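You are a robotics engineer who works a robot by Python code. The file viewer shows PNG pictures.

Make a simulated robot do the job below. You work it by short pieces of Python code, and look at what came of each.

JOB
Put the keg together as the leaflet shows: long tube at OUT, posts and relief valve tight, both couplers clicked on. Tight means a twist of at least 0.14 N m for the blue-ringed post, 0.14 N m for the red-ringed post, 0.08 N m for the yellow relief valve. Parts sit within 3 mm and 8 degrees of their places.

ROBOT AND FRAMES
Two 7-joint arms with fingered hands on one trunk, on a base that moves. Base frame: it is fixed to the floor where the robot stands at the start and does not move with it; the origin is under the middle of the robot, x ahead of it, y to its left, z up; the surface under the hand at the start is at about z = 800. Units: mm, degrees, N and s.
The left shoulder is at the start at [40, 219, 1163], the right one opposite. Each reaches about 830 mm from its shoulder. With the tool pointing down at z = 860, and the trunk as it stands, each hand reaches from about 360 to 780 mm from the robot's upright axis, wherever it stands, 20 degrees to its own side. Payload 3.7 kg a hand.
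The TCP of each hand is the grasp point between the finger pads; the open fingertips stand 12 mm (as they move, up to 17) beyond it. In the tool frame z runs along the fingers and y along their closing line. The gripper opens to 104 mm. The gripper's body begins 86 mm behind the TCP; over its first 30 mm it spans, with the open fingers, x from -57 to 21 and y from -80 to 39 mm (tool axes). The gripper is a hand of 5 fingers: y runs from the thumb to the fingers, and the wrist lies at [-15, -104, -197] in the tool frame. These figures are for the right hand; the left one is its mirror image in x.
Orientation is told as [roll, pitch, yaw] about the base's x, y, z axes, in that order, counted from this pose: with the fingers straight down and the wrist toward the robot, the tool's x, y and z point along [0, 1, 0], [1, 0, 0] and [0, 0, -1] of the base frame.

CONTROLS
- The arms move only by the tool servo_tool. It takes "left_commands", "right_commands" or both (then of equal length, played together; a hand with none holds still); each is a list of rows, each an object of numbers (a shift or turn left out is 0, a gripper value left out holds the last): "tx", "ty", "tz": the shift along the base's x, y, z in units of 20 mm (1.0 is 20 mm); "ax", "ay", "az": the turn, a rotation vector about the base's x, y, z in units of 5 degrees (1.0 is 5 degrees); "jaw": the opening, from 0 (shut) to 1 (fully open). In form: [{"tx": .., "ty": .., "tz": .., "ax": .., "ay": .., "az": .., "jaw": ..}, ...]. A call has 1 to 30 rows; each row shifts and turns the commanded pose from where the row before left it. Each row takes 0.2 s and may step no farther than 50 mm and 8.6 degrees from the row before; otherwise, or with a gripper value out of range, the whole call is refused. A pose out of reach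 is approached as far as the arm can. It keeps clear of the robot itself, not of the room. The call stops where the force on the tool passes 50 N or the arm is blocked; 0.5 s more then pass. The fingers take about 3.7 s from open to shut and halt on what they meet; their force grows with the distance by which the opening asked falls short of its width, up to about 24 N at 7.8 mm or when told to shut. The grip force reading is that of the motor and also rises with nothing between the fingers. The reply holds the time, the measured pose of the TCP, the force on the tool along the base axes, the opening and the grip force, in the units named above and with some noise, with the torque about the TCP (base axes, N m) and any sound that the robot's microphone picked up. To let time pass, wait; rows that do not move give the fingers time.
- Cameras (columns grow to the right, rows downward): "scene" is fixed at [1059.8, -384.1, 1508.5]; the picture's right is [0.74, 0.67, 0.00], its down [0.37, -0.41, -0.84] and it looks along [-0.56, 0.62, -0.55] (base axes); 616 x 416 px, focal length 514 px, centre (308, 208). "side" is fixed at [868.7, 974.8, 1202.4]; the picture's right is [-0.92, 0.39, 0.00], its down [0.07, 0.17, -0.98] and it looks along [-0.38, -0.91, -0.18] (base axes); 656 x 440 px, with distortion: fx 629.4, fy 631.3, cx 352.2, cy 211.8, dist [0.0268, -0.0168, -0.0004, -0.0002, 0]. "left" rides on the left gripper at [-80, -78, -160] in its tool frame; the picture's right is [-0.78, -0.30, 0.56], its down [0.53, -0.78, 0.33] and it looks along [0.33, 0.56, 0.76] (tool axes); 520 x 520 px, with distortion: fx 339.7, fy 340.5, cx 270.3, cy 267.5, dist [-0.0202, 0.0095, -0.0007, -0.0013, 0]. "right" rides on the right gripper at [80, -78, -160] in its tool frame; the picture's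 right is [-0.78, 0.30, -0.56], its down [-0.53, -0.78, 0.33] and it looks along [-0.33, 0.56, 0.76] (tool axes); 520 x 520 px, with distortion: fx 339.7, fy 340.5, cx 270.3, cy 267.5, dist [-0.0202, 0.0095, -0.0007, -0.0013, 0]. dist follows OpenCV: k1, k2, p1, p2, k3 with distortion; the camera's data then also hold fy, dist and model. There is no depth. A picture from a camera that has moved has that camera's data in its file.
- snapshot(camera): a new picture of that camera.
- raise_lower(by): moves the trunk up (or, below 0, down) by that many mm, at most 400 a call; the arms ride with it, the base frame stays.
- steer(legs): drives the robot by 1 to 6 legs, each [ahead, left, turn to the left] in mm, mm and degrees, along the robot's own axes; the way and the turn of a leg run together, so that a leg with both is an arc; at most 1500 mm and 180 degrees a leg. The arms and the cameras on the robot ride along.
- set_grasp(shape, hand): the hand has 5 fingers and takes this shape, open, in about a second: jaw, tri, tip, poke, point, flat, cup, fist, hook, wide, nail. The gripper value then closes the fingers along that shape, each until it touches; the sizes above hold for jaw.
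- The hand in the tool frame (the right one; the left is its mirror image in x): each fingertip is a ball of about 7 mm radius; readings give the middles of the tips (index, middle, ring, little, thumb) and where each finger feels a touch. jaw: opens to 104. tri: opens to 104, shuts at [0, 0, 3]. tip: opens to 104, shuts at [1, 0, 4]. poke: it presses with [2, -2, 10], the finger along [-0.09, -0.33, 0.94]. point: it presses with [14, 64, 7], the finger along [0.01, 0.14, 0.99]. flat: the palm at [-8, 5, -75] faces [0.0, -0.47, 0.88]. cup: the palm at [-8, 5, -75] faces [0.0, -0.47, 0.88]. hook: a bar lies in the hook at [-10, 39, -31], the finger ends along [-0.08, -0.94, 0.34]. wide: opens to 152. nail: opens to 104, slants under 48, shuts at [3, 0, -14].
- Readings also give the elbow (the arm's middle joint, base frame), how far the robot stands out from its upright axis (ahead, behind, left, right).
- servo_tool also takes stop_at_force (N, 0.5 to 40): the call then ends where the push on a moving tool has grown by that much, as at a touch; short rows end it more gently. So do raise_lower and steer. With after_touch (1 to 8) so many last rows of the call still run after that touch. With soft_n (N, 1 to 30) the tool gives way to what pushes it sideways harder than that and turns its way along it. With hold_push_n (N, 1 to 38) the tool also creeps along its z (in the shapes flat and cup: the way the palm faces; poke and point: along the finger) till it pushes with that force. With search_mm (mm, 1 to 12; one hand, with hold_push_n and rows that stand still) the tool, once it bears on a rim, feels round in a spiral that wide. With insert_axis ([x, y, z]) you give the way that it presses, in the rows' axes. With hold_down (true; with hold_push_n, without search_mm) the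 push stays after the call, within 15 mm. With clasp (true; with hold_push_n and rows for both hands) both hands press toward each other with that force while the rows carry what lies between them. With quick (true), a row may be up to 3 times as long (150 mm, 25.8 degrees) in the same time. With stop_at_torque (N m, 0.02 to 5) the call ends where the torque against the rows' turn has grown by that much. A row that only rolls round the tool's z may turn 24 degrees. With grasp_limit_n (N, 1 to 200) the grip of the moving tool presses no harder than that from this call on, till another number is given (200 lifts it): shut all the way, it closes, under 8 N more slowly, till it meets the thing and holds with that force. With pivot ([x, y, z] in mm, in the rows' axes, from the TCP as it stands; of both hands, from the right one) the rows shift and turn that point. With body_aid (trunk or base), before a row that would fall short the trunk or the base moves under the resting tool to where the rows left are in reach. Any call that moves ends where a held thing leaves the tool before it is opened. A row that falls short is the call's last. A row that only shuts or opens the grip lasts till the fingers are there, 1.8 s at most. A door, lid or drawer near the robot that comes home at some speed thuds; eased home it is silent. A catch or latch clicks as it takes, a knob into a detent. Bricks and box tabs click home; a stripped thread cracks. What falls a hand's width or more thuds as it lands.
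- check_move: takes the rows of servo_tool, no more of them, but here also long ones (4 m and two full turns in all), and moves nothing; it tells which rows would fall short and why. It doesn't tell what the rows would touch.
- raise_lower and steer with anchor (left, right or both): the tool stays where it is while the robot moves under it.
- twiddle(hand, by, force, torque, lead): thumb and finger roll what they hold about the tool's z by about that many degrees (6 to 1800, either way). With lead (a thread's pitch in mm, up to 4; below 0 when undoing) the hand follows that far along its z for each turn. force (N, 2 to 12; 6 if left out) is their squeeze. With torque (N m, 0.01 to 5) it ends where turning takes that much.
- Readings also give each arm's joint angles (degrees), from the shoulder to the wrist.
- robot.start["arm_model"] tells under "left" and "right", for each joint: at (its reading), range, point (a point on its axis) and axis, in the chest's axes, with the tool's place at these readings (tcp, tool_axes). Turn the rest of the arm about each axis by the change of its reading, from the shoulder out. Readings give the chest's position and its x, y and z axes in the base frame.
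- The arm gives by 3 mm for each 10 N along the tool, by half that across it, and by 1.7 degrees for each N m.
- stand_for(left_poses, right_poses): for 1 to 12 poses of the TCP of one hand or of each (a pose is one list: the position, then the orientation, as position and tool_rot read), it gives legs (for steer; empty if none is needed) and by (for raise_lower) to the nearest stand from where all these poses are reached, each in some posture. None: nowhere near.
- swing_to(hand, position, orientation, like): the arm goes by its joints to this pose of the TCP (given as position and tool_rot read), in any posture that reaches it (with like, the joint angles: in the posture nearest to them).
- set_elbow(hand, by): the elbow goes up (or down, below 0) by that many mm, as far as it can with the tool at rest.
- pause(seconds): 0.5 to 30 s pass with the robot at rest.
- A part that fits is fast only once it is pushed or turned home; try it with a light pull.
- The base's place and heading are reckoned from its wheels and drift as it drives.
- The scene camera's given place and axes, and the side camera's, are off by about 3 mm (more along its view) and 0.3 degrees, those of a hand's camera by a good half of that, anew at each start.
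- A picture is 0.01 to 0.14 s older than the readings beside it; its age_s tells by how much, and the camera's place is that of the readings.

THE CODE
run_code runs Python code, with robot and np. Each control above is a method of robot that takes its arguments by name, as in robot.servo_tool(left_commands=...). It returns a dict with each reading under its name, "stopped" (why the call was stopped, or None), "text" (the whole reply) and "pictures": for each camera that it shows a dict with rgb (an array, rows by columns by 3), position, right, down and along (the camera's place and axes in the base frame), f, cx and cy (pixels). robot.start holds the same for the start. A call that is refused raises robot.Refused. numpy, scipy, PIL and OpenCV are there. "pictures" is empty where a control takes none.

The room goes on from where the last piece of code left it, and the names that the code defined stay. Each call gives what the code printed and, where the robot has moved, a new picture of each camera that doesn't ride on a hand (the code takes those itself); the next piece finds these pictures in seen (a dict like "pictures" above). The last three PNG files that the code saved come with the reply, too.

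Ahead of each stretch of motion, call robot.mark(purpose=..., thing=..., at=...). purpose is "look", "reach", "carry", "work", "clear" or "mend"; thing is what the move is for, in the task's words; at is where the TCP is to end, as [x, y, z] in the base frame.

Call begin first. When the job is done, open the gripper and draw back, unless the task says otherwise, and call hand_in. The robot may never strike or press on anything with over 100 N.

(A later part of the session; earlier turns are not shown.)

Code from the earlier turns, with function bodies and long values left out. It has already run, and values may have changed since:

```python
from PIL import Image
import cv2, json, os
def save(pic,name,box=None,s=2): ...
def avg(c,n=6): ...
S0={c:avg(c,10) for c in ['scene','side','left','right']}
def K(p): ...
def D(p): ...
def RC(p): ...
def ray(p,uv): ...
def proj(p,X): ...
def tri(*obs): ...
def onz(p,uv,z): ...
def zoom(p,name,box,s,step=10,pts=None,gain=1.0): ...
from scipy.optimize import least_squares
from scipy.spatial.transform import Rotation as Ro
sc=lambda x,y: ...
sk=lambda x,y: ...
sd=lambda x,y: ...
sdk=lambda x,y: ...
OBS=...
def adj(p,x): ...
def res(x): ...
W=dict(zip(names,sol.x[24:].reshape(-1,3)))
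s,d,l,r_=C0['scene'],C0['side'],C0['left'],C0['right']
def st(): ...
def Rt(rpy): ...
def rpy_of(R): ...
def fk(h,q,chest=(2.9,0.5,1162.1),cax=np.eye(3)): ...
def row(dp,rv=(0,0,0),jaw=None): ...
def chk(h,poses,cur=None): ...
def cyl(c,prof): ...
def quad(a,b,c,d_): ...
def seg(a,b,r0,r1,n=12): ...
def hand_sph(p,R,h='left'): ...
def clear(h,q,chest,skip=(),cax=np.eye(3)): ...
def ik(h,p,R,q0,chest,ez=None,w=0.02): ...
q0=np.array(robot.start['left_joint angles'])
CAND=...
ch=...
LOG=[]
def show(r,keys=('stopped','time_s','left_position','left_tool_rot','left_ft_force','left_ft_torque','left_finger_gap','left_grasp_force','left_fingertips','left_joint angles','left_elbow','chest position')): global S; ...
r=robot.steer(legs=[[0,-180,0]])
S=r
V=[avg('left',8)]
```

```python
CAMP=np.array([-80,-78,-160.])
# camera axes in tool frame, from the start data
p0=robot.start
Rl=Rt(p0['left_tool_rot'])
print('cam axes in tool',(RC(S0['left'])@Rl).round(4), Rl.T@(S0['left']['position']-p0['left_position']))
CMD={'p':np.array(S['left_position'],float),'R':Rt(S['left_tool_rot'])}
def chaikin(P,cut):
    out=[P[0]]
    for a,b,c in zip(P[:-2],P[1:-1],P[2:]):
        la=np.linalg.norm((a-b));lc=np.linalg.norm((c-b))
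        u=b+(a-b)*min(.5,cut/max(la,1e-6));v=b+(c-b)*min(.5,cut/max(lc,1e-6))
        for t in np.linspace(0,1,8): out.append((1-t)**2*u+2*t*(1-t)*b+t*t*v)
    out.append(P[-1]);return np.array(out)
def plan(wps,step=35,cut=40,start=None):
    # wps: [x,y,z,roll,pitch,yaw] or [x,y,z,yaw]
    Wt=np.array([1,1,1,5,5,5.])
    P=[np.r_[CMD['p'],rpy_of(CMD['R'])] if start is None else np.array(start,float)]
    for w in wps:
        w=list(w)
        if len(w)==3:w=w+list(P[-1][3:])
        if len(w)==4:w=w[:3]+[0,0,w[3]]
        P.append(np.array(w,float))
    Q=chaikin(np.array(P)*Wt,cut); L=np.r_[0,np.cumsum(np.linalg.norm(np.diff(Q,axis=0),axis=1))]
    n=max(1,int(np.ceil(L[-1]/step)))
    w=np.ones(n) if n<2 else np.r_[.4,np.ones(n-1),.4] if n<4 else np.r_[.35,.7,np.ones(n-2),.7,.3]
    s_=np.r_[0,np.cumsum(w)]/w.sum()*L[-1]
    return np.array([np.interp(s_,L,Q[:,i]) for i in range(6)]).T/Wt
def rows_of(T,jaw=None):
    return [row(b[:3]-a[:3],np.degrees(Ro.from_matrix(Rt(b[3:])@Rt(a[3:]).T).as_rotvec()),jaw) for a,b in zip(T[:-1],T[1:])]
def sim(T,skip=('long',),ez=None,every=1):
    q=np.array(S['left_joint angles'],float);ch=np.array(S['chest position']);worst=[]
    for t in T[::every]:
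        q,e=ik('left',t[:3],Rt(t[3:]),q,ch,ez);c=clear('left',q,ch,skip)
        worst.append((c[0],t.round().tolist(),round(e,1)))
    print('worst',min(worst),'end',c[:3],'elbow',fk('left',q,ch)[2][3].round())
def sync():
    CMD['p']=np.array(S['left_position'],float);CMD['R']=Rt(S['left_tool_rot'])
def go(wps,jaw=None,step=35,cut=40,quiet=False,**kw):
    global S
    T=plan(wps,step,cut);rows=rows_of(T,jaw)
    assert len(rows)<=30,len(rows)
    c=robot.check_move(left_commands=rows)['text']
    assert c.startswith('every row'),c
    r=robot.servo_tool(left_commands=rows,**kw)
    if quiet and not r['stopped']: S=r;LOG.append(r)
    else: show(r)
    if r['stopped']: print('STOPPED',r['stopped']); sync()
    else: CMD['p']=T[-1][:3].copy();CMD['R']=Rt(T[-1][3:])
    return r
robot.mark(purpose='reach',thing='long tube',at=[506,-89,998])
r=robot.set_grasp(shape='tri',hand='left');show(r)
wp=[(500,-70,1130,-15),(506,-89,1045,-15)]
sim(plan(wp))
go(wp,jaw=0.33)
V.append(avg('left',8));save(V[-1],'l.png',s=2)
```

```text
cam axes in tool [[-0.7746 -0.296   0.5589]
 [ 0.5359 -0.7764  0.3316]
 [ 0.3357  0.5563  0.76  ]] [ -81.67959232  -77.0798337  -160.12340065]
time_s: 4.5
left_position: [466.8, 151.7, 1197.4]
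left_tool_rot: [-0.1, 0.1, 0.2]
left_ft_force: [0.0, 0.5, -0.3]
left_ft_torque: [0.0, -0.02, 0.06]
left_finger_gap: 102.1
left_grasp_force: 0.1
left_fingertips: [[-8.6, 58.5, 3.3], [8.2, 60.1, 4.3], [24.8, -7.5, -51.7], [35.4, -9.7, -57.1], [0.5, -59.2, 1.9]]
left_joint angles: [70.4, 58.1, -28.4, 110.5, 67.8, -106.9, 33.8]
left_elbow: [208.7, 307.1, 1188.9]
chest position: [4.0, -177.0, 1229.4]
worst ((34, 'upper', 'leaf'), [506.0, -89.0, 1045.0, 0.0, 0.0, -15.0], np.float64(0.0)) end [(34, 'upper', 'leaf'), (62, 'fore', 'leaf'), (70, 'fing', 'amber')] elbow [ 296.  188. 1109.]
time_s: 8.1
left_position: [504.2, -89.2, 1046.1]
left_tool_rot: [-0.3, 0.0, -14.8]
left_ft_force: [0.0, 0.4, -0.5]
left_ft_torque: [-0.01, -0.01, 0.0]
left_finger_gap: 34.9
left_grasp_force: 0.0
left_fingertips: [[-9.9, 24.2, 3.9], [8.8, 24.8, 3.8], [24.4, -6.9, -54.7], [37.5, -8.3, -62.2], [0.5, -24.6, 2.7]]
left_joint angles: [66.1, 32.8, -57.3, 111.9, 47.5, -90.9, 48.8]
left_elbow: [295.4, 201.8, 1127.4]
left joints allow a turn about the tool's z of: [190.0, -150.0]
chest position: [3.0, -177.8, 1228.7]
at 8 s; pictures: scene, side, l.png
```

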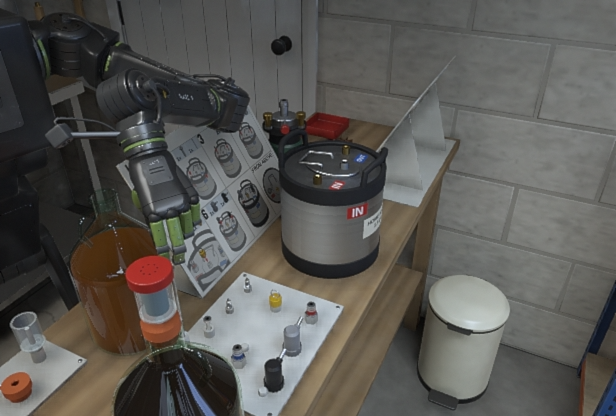

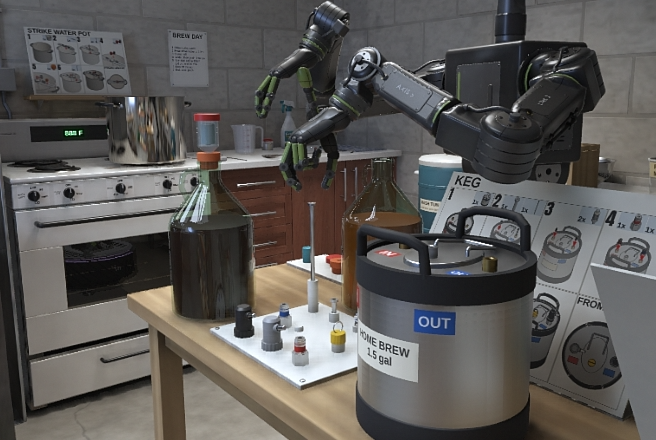

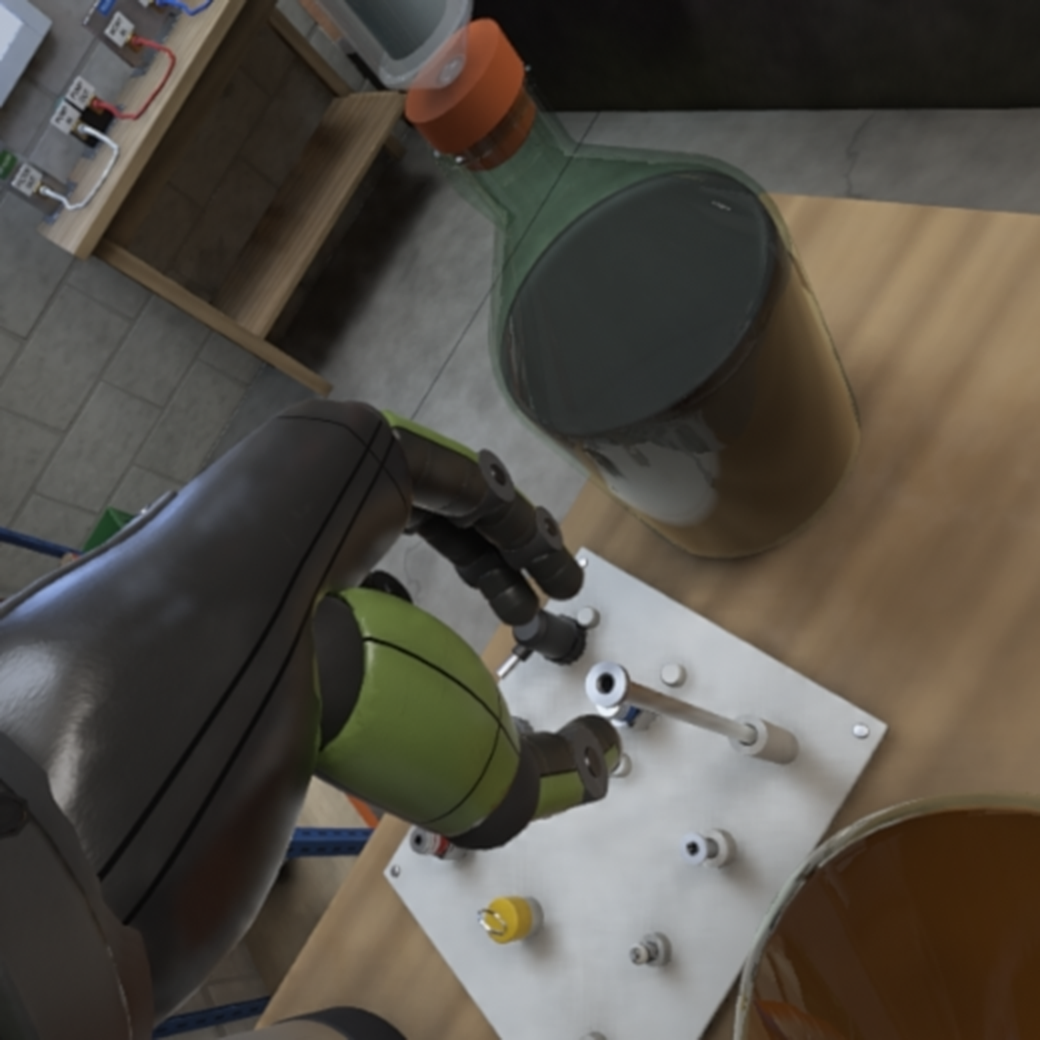

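```python
ps=[robot.snapshot(camera='left')['pictures']['left'] for i in range(6)]
print(np.array([np.r_[p['position'],p['along']] for p in ps]))
pts=np.array(list(W.values()))
zoom(V[0],'a.png',(335,175,520,435),5,pts=pts)
zoom(V[1],'b.png',(185,265,455,520),5,pts=pts)
zoom(V[0],'c.png',(180,340,320,490),7,pts=pts,gain=1.6)
```

```text
[[ 4.0910e+02 -1.4610e+02  1.2073e+03  6.2200e-01  1.7710e-01 -7.6270e-01]
 [ 4.0910e+02 -1.4610e+02  1.2073e+03  6.2200e-01  1.7710e-01 -7.6270e-01]
 [ 4.0910e+02 -1.4610e+02  1.2073e+03  6.2200e-01  1.7710e-01 -7.6270e-01]
 [ 4.0910e+02 -1.4610e+02  1.2073e+03  6.2200e-01  1.7710e-01 -7.6270e-01]
 [ 4.0910e+02 -1.4610e+02  1.2073e+03  6.2200e-01  1.7710e-01 -7.6270e-01]
 [ 4.0910e+02 -1.4610e+02  1.2073e+03  6.2200e-01  1.7710e-01 -7.6270e-01]]
at 8 s; pictures: a.png, b.png, c.png
```

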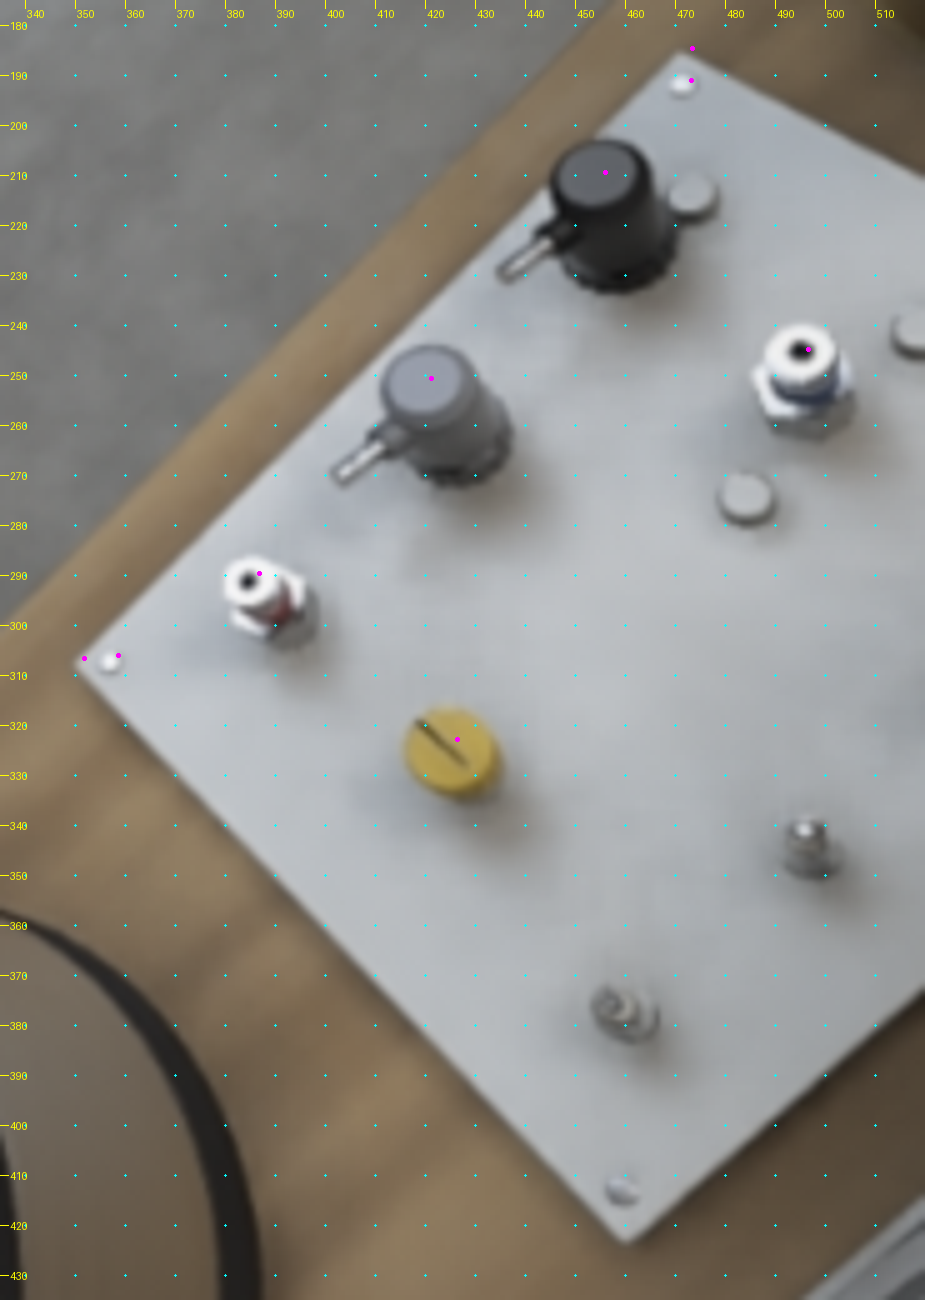

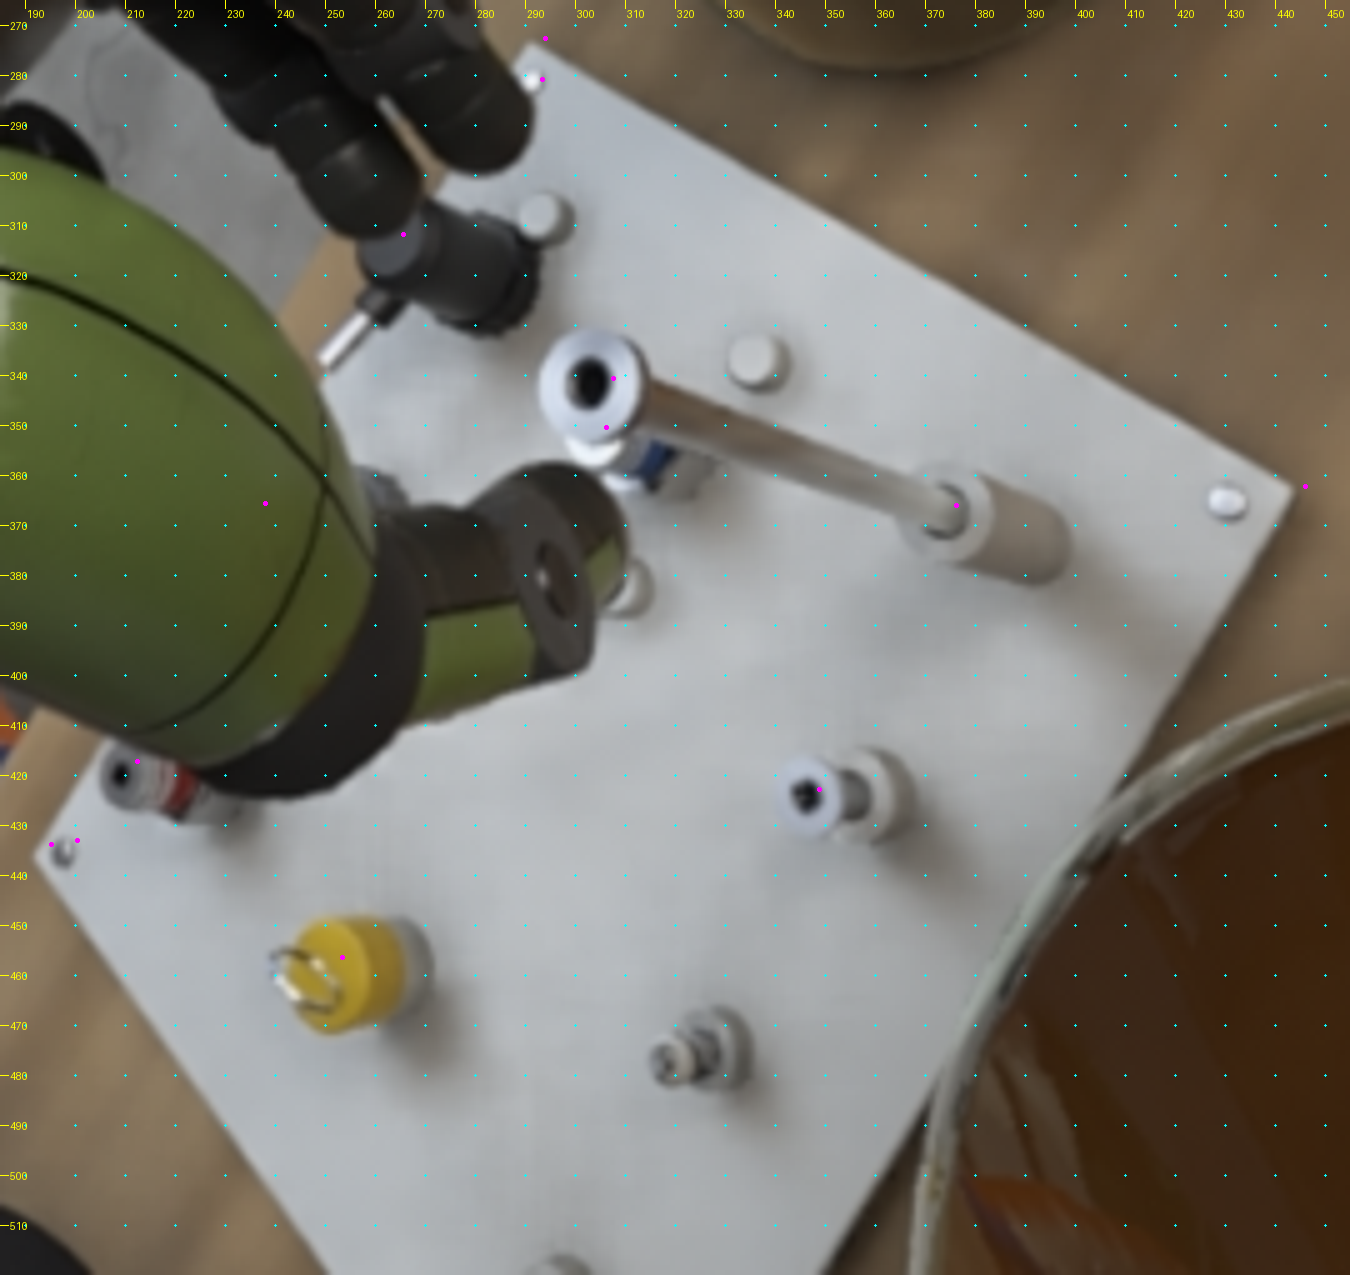

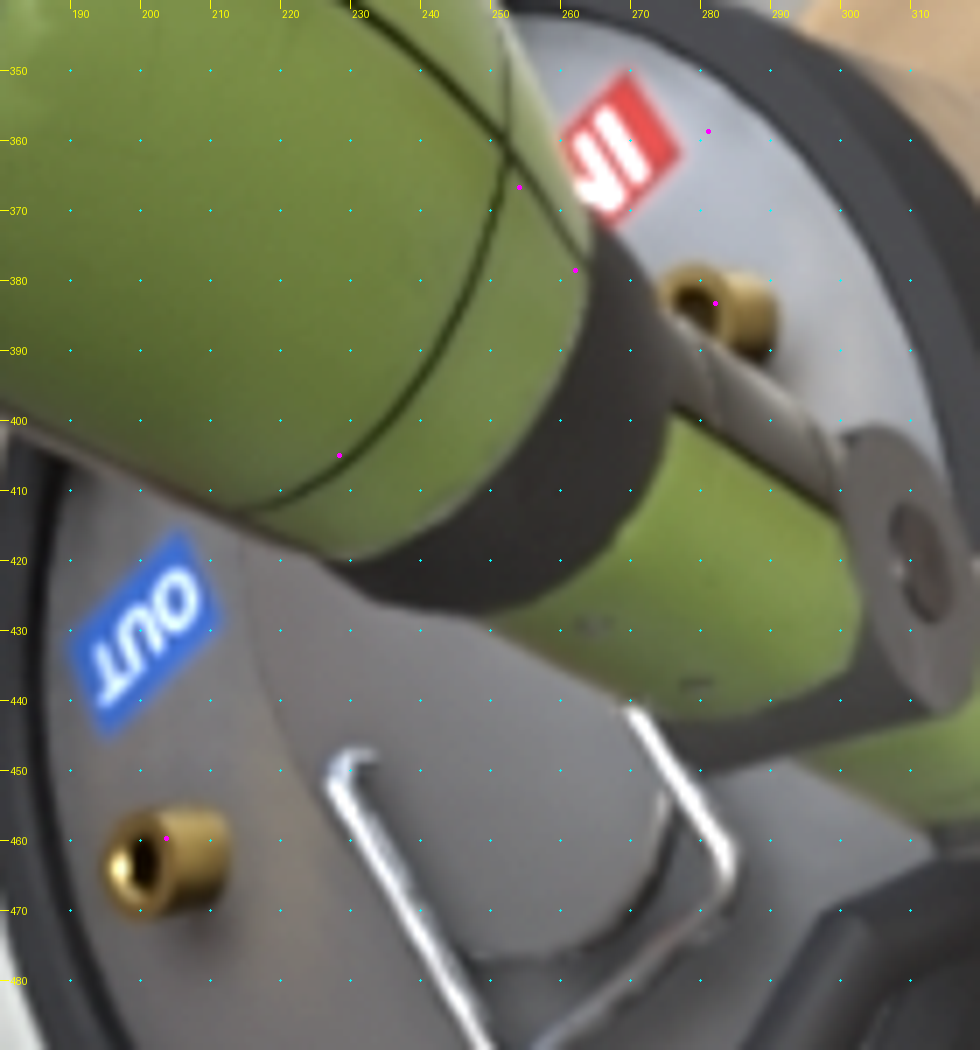

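```python
def orth(M): U,_,Vt=np.linalg.svd(M);return U@Vt
# estimate nominal camera-in-tool from readings
PR=[(S0['left'],robot.start),(V[0],LOG[0]),(V[1],LOG[1])]
def camtool():
    global RCT,CAMP
    RCT=orth(sum(RC(p)@Rt(r['left_tool_rot']) for p,r in PR))
    est=np.array([(RC(p).T@RCT).T@(p['position']-r['left_position']) for p,r in PR]);return est
print(camtool().round(1),RCT.round(4))
def tool_of(p):
    R=orth(RC(p).T@RCT);return p['position']-R@CAMP,R
TC=dict(S0['left']);TC.update(position=CAMP,right=RCT[0],down=RCT[1],along=RCT[2])
print(proj(TC,S['left_fingertips']))
def z2(box,s): return lambda x,y:(box[0]+x/s,box[1]+y/s)
a=z2((335,175),5);b=z2((185,265),5);c=z2((180,340),7)
def add(v,**k):
    for n,uv in k.items(): OBS.setdefault(n,{})[v]=uv
add(0,red=a(248,581),blue=a(802,350),gray=a(423,381),black=a(600,175),sA=a(110,662),cA=a(74,663),sB=a(682,85),cB=a(680,52),sD=a(622,1189),cD=a(625,1245),pop1=a(611,1002),pop2=a(806,830),valve=a(448,748),peg1=a(746,495),peg2=a(692,195),OUT=c(139,864),IN=c(694,305),l3=c(683,153))
add(1,long=b(591,384),short=b(807,796),red=b(121,775),sA=b(63,851),cA=b(34,855),sB=b(533,80),cB=b(530,43),cC=b(1296,489),sC=b(1226,501),pop2=b(667,1066),valve=b(329,977),peg2=b(541,216),peg3=b(753,360),longholder=b(943,511))
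add('right',sC=(114.8,345.8),peg1=(56.8,242.4),peg2=(128.2,211.6),peg3=(113.6,259.4))
add('scene',sD=sc(454,106),cD=sc(447,83),pop1=sc(469,130),pop2=sc(341,277))
TIPS=[((-9.9,24.2,3.9),(280.5,288.3)),((8.8,24.8,3.8),(258.3,301.8)),((0.5,-24.6,2.7),(297.2,370.8))]
def mount(p,x):
    q=dict(p);R=RC(p);q['position']=p['position']+R.T@x[:3];R2=cv2.Rodrigues(np.radians(x[3:6]))[0]@R
    q['right'],q['down'],q['along']=R2;return q
def drift(p,x):
    R=cv2.Rodrigues(np.radians([0,0,x[2]]))[0];q=dict(p);q['position']=R@p['position']+[x[0],x[1],0]
    for k in ['right','down','along']:q[k]=R@p[k]
    return q
SAMEZ=[('IN','OUT'),('red','blue'),('gray','black'),('pop1','pop2'),('cA','cB','cC','cD'),('sA','sB','sC','sD')]
def BA(verbose=True):
    global W,MT,CC
    names=[k for k in OBS if len(OBS[k])>1];vs=sorted({v for k in names for v in OBS[k] if isinstance(v,int)})
    def cams_(x):
        C={c:drift(adj(S0[c],x[6*i:6*i+6]),x[24:27]) for i,c in enumerate(['scene','side','right'])}
        C['left']=drift(mount(S0['left'],x[18:24]),x[24:27])
        for i,v in enumerate(vs):C[v]=adj(mount(V[v],x[18:24]),x[27+6*i:33+6*i])
        return C
    n0=27+6*len(vs);C=cams_(np.zeros(n0))
    X0=np.array([tri(*[(C[c],uv) for c,uv in OBS[k].items()])[0] for k in names])
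    sg=np.r_[([2.5]*3+[.25]*3)*2,([1.5]*3+[.15]*3)*2,3,3,.3,([.3]*3+[.03]*3)*len(vs)]
    by={c:[(i,OBS[k][c]) for i,k in enumerate(names) if c in OBS[k]] for c in C}
    def f(x):
        C=cams_(x);X=x[n0:].reshape(-1,3);r=[x[:n0]/sg]
        for c,o in by.items(): r.append(((proj(C[c],X[[i for i,_ in o]])-np.array([u for _,u in o]))/(0.6 if c in('scene','side') else 0.3)).ravel())
        r.append(((proj(mount(TC,x[18:24]),[t for t,_ in TIPS])-np.array([u for _,u in TIPS]))/1.2).ravel())
        for g in SAMEZ:
            z=np.array([X[names.index(k),2] for k in g]);r.append((z-z.mean())/.3)
        return np.concatenate(r)
    s_=least_squares(f,np.r_[np.zeros(n0),X0.ravel()],loss='soft_l1')
    W=dict(zip(names,s_.x[n0:].reshape(-1,3)));MT=s_.x[18:24];CC=cams_(s_.x)
    print('cost',round(s_.cost,1),'mount',MT.round(2),'drift',s_.x[24:27].round(2));print(s_.x[27:n0].reshape(-1,6).round(2)[-4:])
    print('tips',(proj(mount(TC,MT),[t for t,_ in TIPS])-np.array([u for _,u in TIPS])).round(1).tolist())
    if verbose: print({k:W[k].round(1).tolist() for k in W})
BA()
print(tool_of(V[1])[0],rpy_of(tool_of(V[1])[1]))
```

```text
[[ -81.5  -77.  -160.2]
 [ -83.   -77.6 -161.1]
 [ -80.4  -77.4 -160.6]] [[-0.7756 -0.2955  0.5578]
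 [ 0.5349 -0.7769  0.3321]
 [ 0.3353  0.5559  0.7606]]
[[281.6657487  288.29227551]
 [257.65120741 302.94213538]
 [175.44419027 345.63665337]
 [143.30245039 359.06237022]
 [293.81869048 372.13686899]]
cost 39.4 mount [-1.4   1.33  0.66 -0.14 -0.24  0.07] drift [0.31 2.46 0.1 ]
[[-0.08 -0.18  0.07 -0.02 -0.   -0.01]
 [ 0.07  0.15 -0.12  0.01 -0.    0.01]]
tips [[2.1, -1.3], [0.1, -0.1], [-2.2, 0.1]]
{'red': [598.7, 125.5, 849.2], 'blue': [576.4, -32.6, 849.2], 'short': [487.2, -24.5, 849.1], 'long': [505.1, -86.9, 1013.0], 'gray': [622.0, 51.0, 858.1], 'black': [649.6, -21.1, 858.2], 'sA': [614.7, 183.6, 809.8], 'cA': [621.1, 195.2, 807.6], 'sB': [686.4, -65.9, 809.8], 'cB': [698.1, -72.6, 807.4], 'cC': [478.5, -136.1, 807.5], 'IN': [494.6, 257.9, 1020.2], 'OUT': [455.5, 392.5, 1020.4], 'REL': [499.9, 332.1, 1025.9], 'l1': [514.7, 289.6, 1007.0], 'l2': [533.4, 295.1, 1006.8], 'l3': [524.0, 257.5, 1006.6], 'valve': [528.6, 102.0, 838.4], 'longholder': [505.2, -86.8, 868.6], 'sD': [412.7, 125.5, 809.8], 'cD': [400.7, 132.4, 807.5], 'pop1': [451.5, 100.8, 838.5], 'pop2': [468.6, 37.8, 838.5], 'peg1': [559.0, -3.7, 815.8], 'peg2': [649.0, -45.4, 815.1], 'sC': [484.8, -124.1, 809.8], 'peg3': [575.9, -66.4, 818.0]}
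[ 504.68918247  -89.7700364  1046.75828145] [ -0.42117722  -0.03085475 -14.75795757]
at 8 s; pictures: none, as the robot has not moved
```

```python
def look(n=6):
    p=avg('left',n);p['S']=S;V.append(p);PR.append((p,S))
    t,R=tool_of(p);print('view',len(V)-1,'tool',t.round(1),rpy_of(R).round(2),'cmd',CMD['p'].round(1),rpy_of(CMD['R']).round(2))
    return mount(p,MT)
def resync():
    CMD['p'],CMD['R']=tool_of(robot.snapshot(camera='left')['pictures']['left'])
def strip(ims,name):
    w=sum(i.width for i in ims);h=max(i.height for i in ims);o=Image.new('RGB',(w,h));x=0
    for i in ims:o.paste(i,(x,0));x+=i.width
    o.save(name)
def fixed(c,n=6):
    p=dict(CC[c]);p['rgb']=avg(c,n)['rgb'];return p
def around(p,X,hw,s,pts=None,gain=1.3,hh=None):
    u,v=proj(p,X);hh=hh or hw;box=(int(u)-hw,int(v)-hh,int(u)+hw,int(v)+hh);print('box',box,'s',s)
    return zoom(p,None,box,s,pts=pts,gain=gain)
r=robot.set_elbow(hand='left',by=90);show(r)
resync()
tg=W['long']-Rt((0,0,-15))@np.array([0,1.5,0]);tg[2]=1005
go([(*tg,-15)],jaw=0.26,step=15)
p=look();t,R=tool_of(V[-1])
around(p,t,60,8,pts=[W['long'],t],gain=1.6).save('a.png')
strip([around(fixed('side'),t,30,10),around(fixed('scene'),t,30,10)],'b.png')
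```

```text
time_s: 9.3
left_position: [504.4, -89.3, 1046.4]
left_tool_rot: [-0.1, 0.0, -15.0]
left_ft_force: [0.7, 0.3, 0.3]
left_ft_torque: [0.02, 0.0, -0.01]
left_finger_gap: 34.9
left_grasp_force: 0.1
left_fingertips: [[-9.9, 24.2, 3.9], [8.8, 24.8, 3.8], [24.4, -6.9, -54.7], [37.5, -8.3, -62.2], [0.5, -24.6, 2.7]]
left_joint angles: [86.8, 38.8, -83.3, 111.8, 57.7, -75.5, 60.2]
left_elbow: [299.3, 226.1, 1218.2]
chest position: [3.2, -178.7, 1229.4]
time_s: 10.5
left_position: [502.3, -84.8, 1003.6]
left_tool_rot: [0.0, 0.1, -15.0]
left_ft_force: [0.1, -0.3, 0.3]
left_ft_torque: [0.02, 0.01, -0.03]
left_finger_gap: 28.4
left_grasp_force: 0.1
left_fingertips: [[-8.9, 19.6, 4.2], [9.1, 20.6, 3.9], [24.4, -6.9, -54.7], [35.6, -8.4, -60.3], [0.4, -20.9, 3.3]]
left_joint angles: [81.8, 39.6, -85.3, 112.2, 51.9, -72.4, 61.5]
left_elbow: [289.9, 228.4, 1194.2]
left joints allow a turn about the tool's z of: [200.0, -130.0]
chest position: [3.2, -178.6, 1229.4]
view 2 tool [ 502.7  -85.9 1005.1] [ -0.12   0.09 -15.01] cmd [ 503.6  -86.5 1005. ] [  0.   0. -15.]
box (218, 268, 338, 388) s 8
box (283, 177, 343, 237) s 10
box (139, 241, 199, 301) s 10
at 11 s; pictures: scene, side, a.png, b.png
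```

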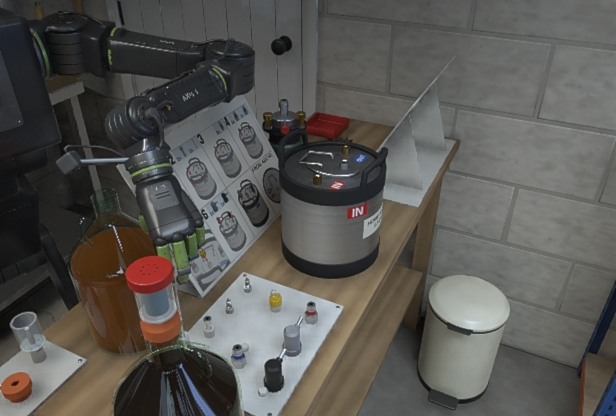

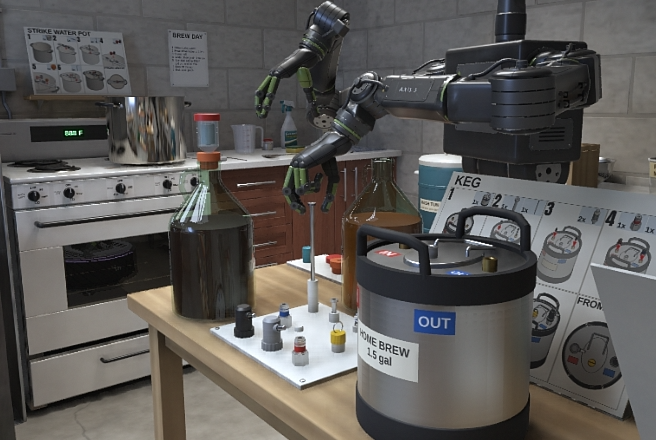

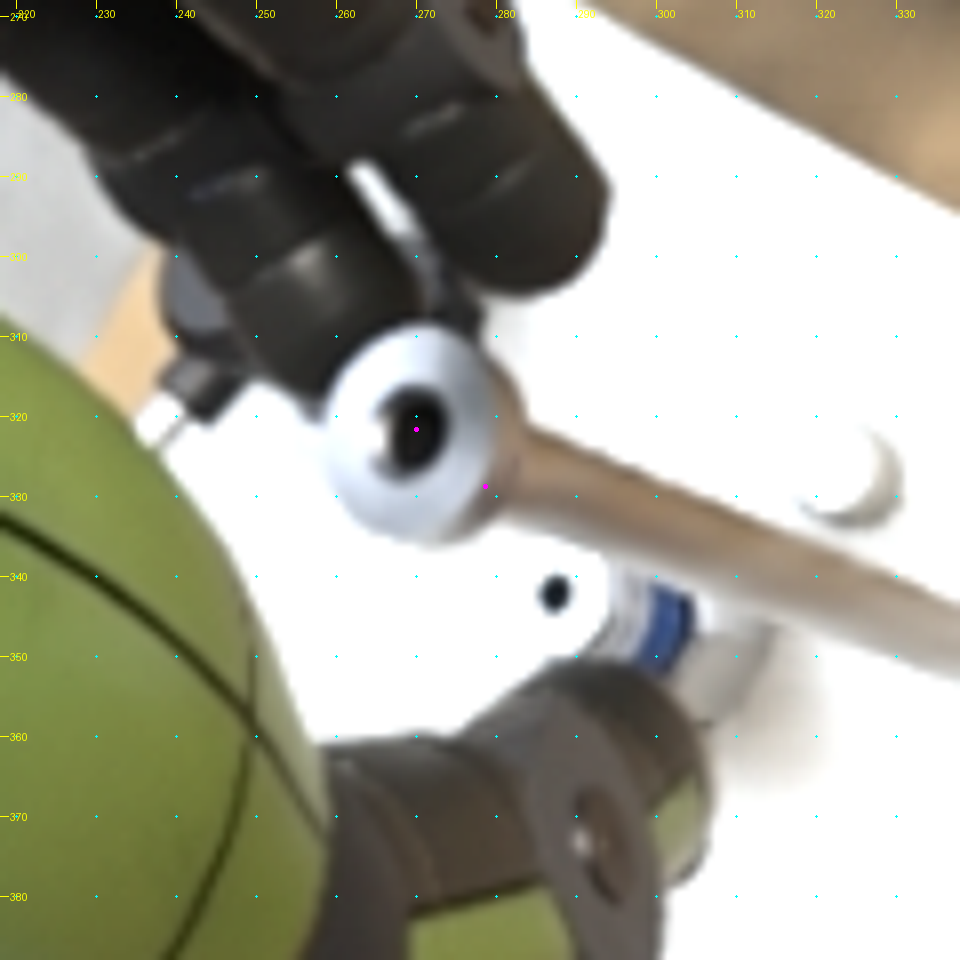

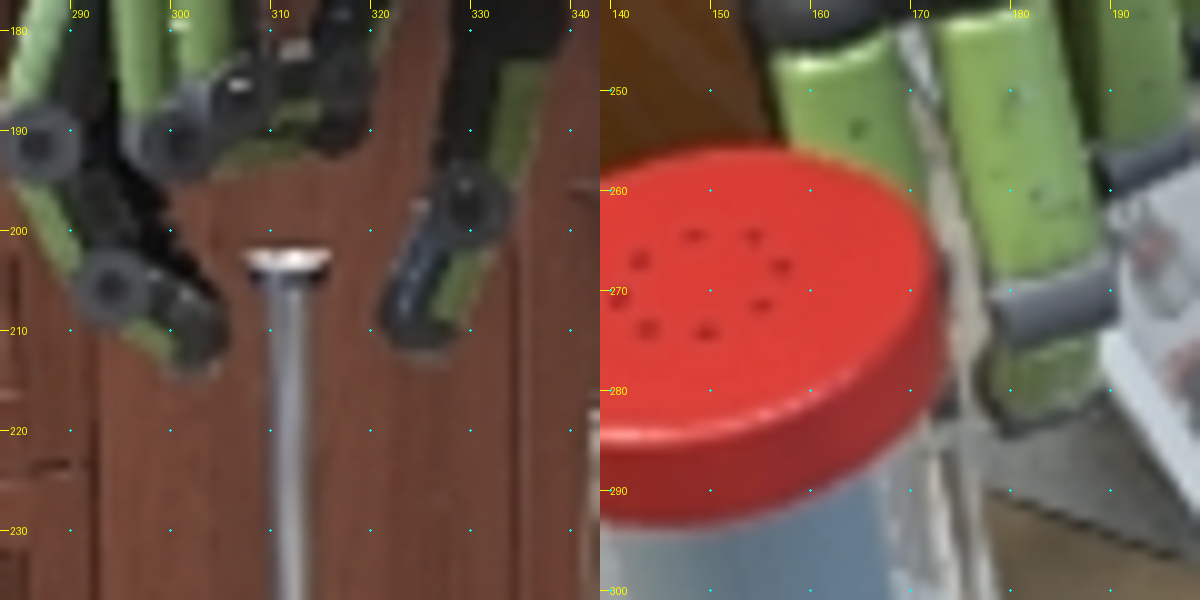

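```python
add(2,long=(268.8,321.9),blue=(287.4,342.2))
def grip(j,n=1,**kw):
    r=robot.servo_tool(left_commands=[{'jaw':float(j)}]*n,**kw);show(r);return r
def view3(pts=None,gain=1.3,hw=60,s=8):
    p=look();t,R=tool_of(V[-1])
    around(p,t,hw,s,pts=[t]+(list(pts) if pts is not None else []),gain=gain).save('a.png')
    global FS,FC
    FS,FC=fixed('side'),fixed('scene')
    strip([around(FS,t,30,10,hh=40),around(FC,t,30,10,hh=40)],'b.png');return p
grip(0,1,grasp_limit_n=8)
p=view3([W['long']])
```

```text
time_s: 12.6
left_position: [502.5, -84.7, 1003.4]
left_tool_rot: [0.0, 0.1, -15.0]
left_ft_force: [0.1, -0.5, -0.1]
left_mean force: [0.03, 0.05, 0.05]
left_ft_torque: [0.01, -0.04, 0.02]
left_finger_gap: 2.3
left_grasp_force: 5.8
left_fingertips: [[-8.5, 6.0, 2.6], [10.1, 2.7, 1.9], [25.1, -6.7, -60.0], [36.3, -6.9, -65.1], [-0.1, -7.4, 1.3]]
left_touch: [[-4.7, 6.0, -0.9], [4.3, 3.6, 0.9], -, -, [0.4, -2.8, -2.2]]
left_joint angles: [81.8, 39.6, -85.3, 112.1, 51.9, -72.4, 61.5]
left_elbow: [289.9, 228.4, 1194.2]
left joints allow a turn about the tool's z of: [200.0, -130.0]
chest position: [3.3, -178.6, 1229.4]
view 3 tool [ 503.   -85.8 1004.9] [ -0.11   0.08 -15.02] cmd [ 503.6  -86.5 1005. ] [  0.   0. -15.]
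box (218, 268, 338, 388) s 8
box (283, 167, 343, 247) s 10
box (139, 231, 199, 311) s 10
at 13 s; pictures: scene, side, a.png, b.png
```

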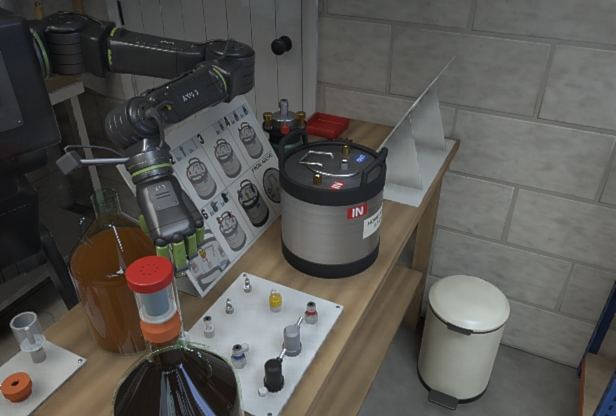

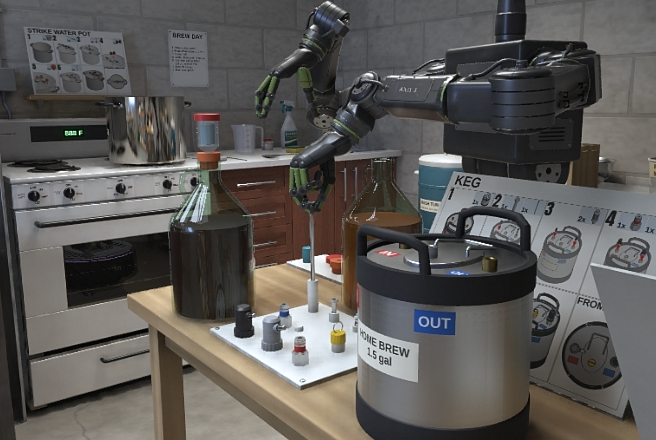

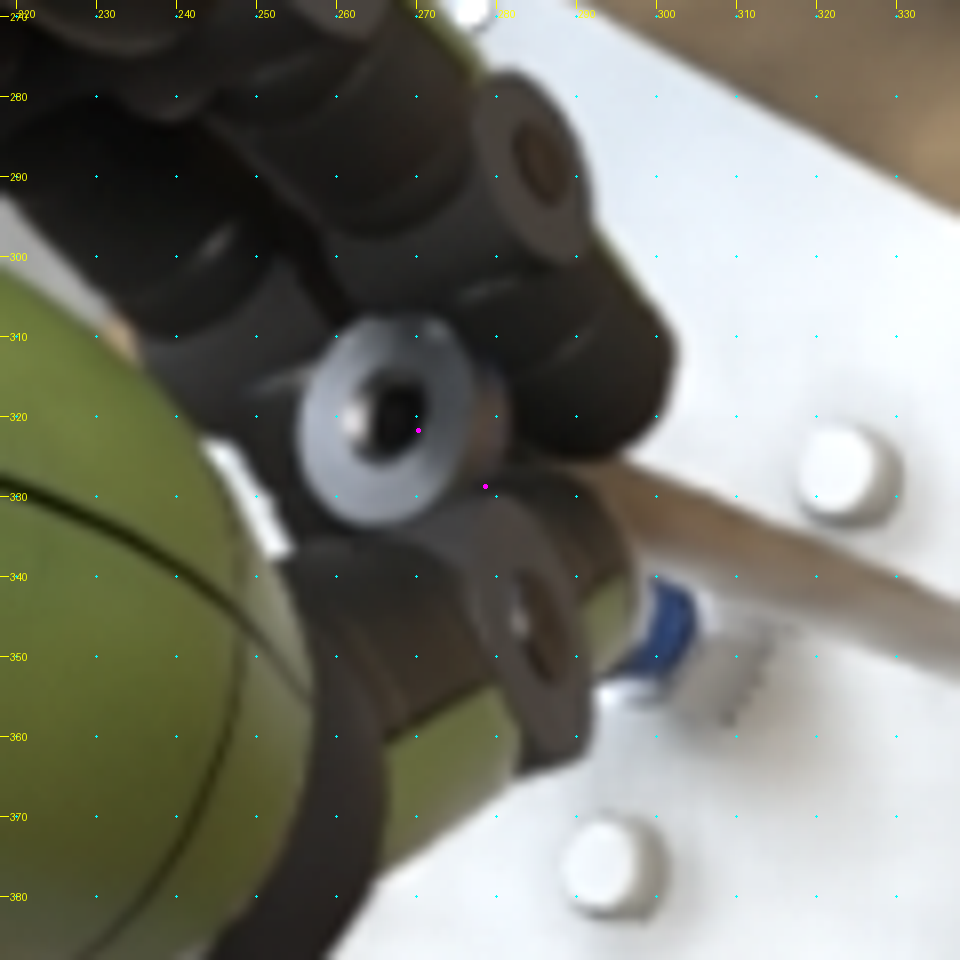

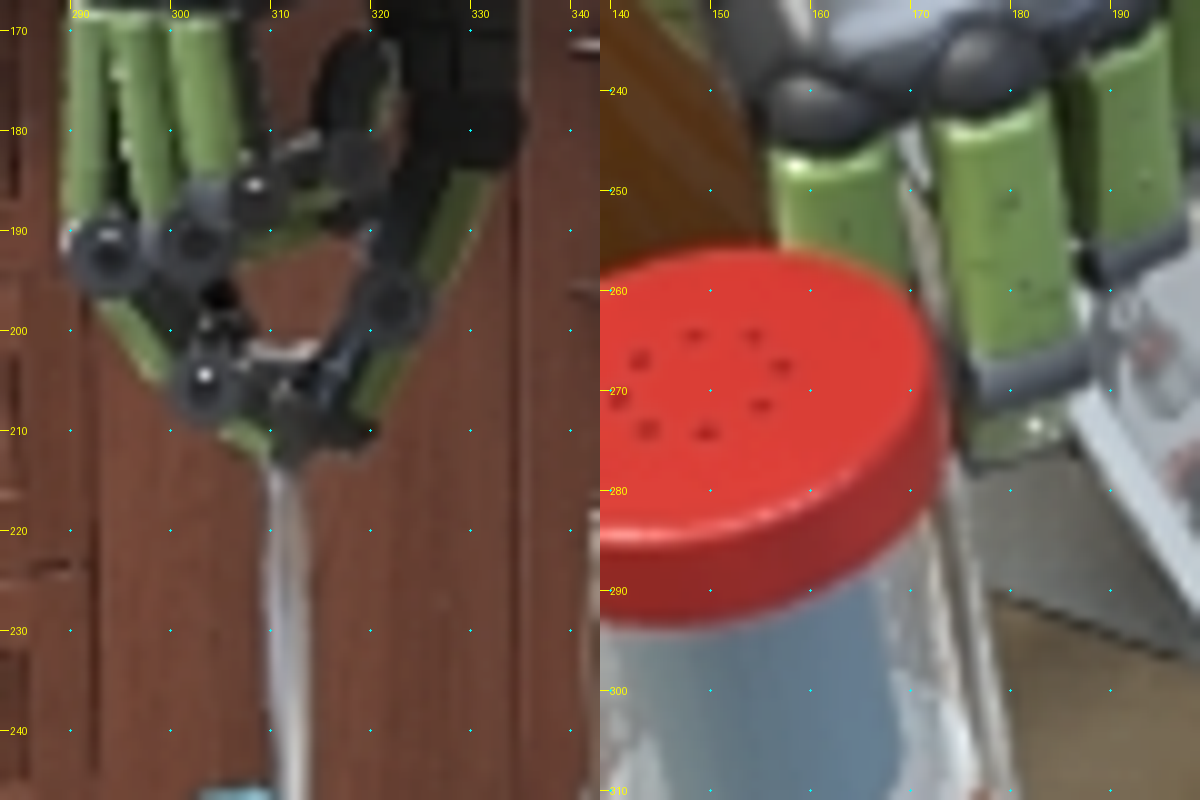

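```python
robot.mark(purpose='carry',thing='long tube',at=[454,393,1030])
x,y,_=CMD['p']
print(chk('left',[[x,y,1100,0,0,-15],[490,100,1245,0,0,-15],[454,393,1245,0,0,-15],[454,393,1030,0,0,-15]],S)['text'])
go([(x,y,1100)],step=14)
p=look();save(p,'a.png',s=2)
FS,FC=fixed('side'),fixed('scene')
t=tool_of(V[-1])[0]
strip([around(FS,t-[0,0,100],40,7,hh=80),around(FC,t-[0,0,100],40,7,hh=80)],'b.png')
```

```text
every row is in reach
left fingertips at the last pose, as now bent (base frame): [[459.0, 382.0, 1027.0], [460.0, 400.0, 1028.0], [455.0, 418.0, 1090.0], [457.0, 429.0, 1096.0], [448.0, 394.0, 1028.0]]
time_s: 14.8
left_position: [504.4, -83.8, 1098.6]
left_tool_rot: [0.0, 0.0, -15.0]
left_ft_force: [0.7, -0.2, 0.0]
left_ft_torque: [-0.04, 0.01, 0.01]
left_finger_gap: 0.0
left_grasp_force: 5.8
left_fingertips: [[-9.9, 5.0, 4.4], [9.9, 2.0, 2.4], [26.0, -3.1, -64.7], [37.0, -5.4, -69.9], [-0.1, -7.4, 1.3]]
left_touch: [[-5.2, 5.5, -1.8], [4.9, 5.5, 0.4], -, -, [0.5, -2.8, -2.2]]
left_joint angles: [91.8, 38.8, -79.2, 110.8, 64.6, -80.0, 57.1]
left_elbow: [295.5, 226.9, 1242.3]
left joints allow a turn about the tool's z of: [180.0, -150.0]
chest position: [3.3, -178.6, 1229.1]
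view 4 tool [ 505.1  -84.  1099.7] [ -0.04   0.1  -15.1 ] cmd [ 503.6  -86.5 1100. ] [  0.   0. -15.]
box (272, 130, 352, 290) s 7
box (132, 193, 212, 353) s 7
at 15 s; pictures: scene, side, a.png, b.png
```

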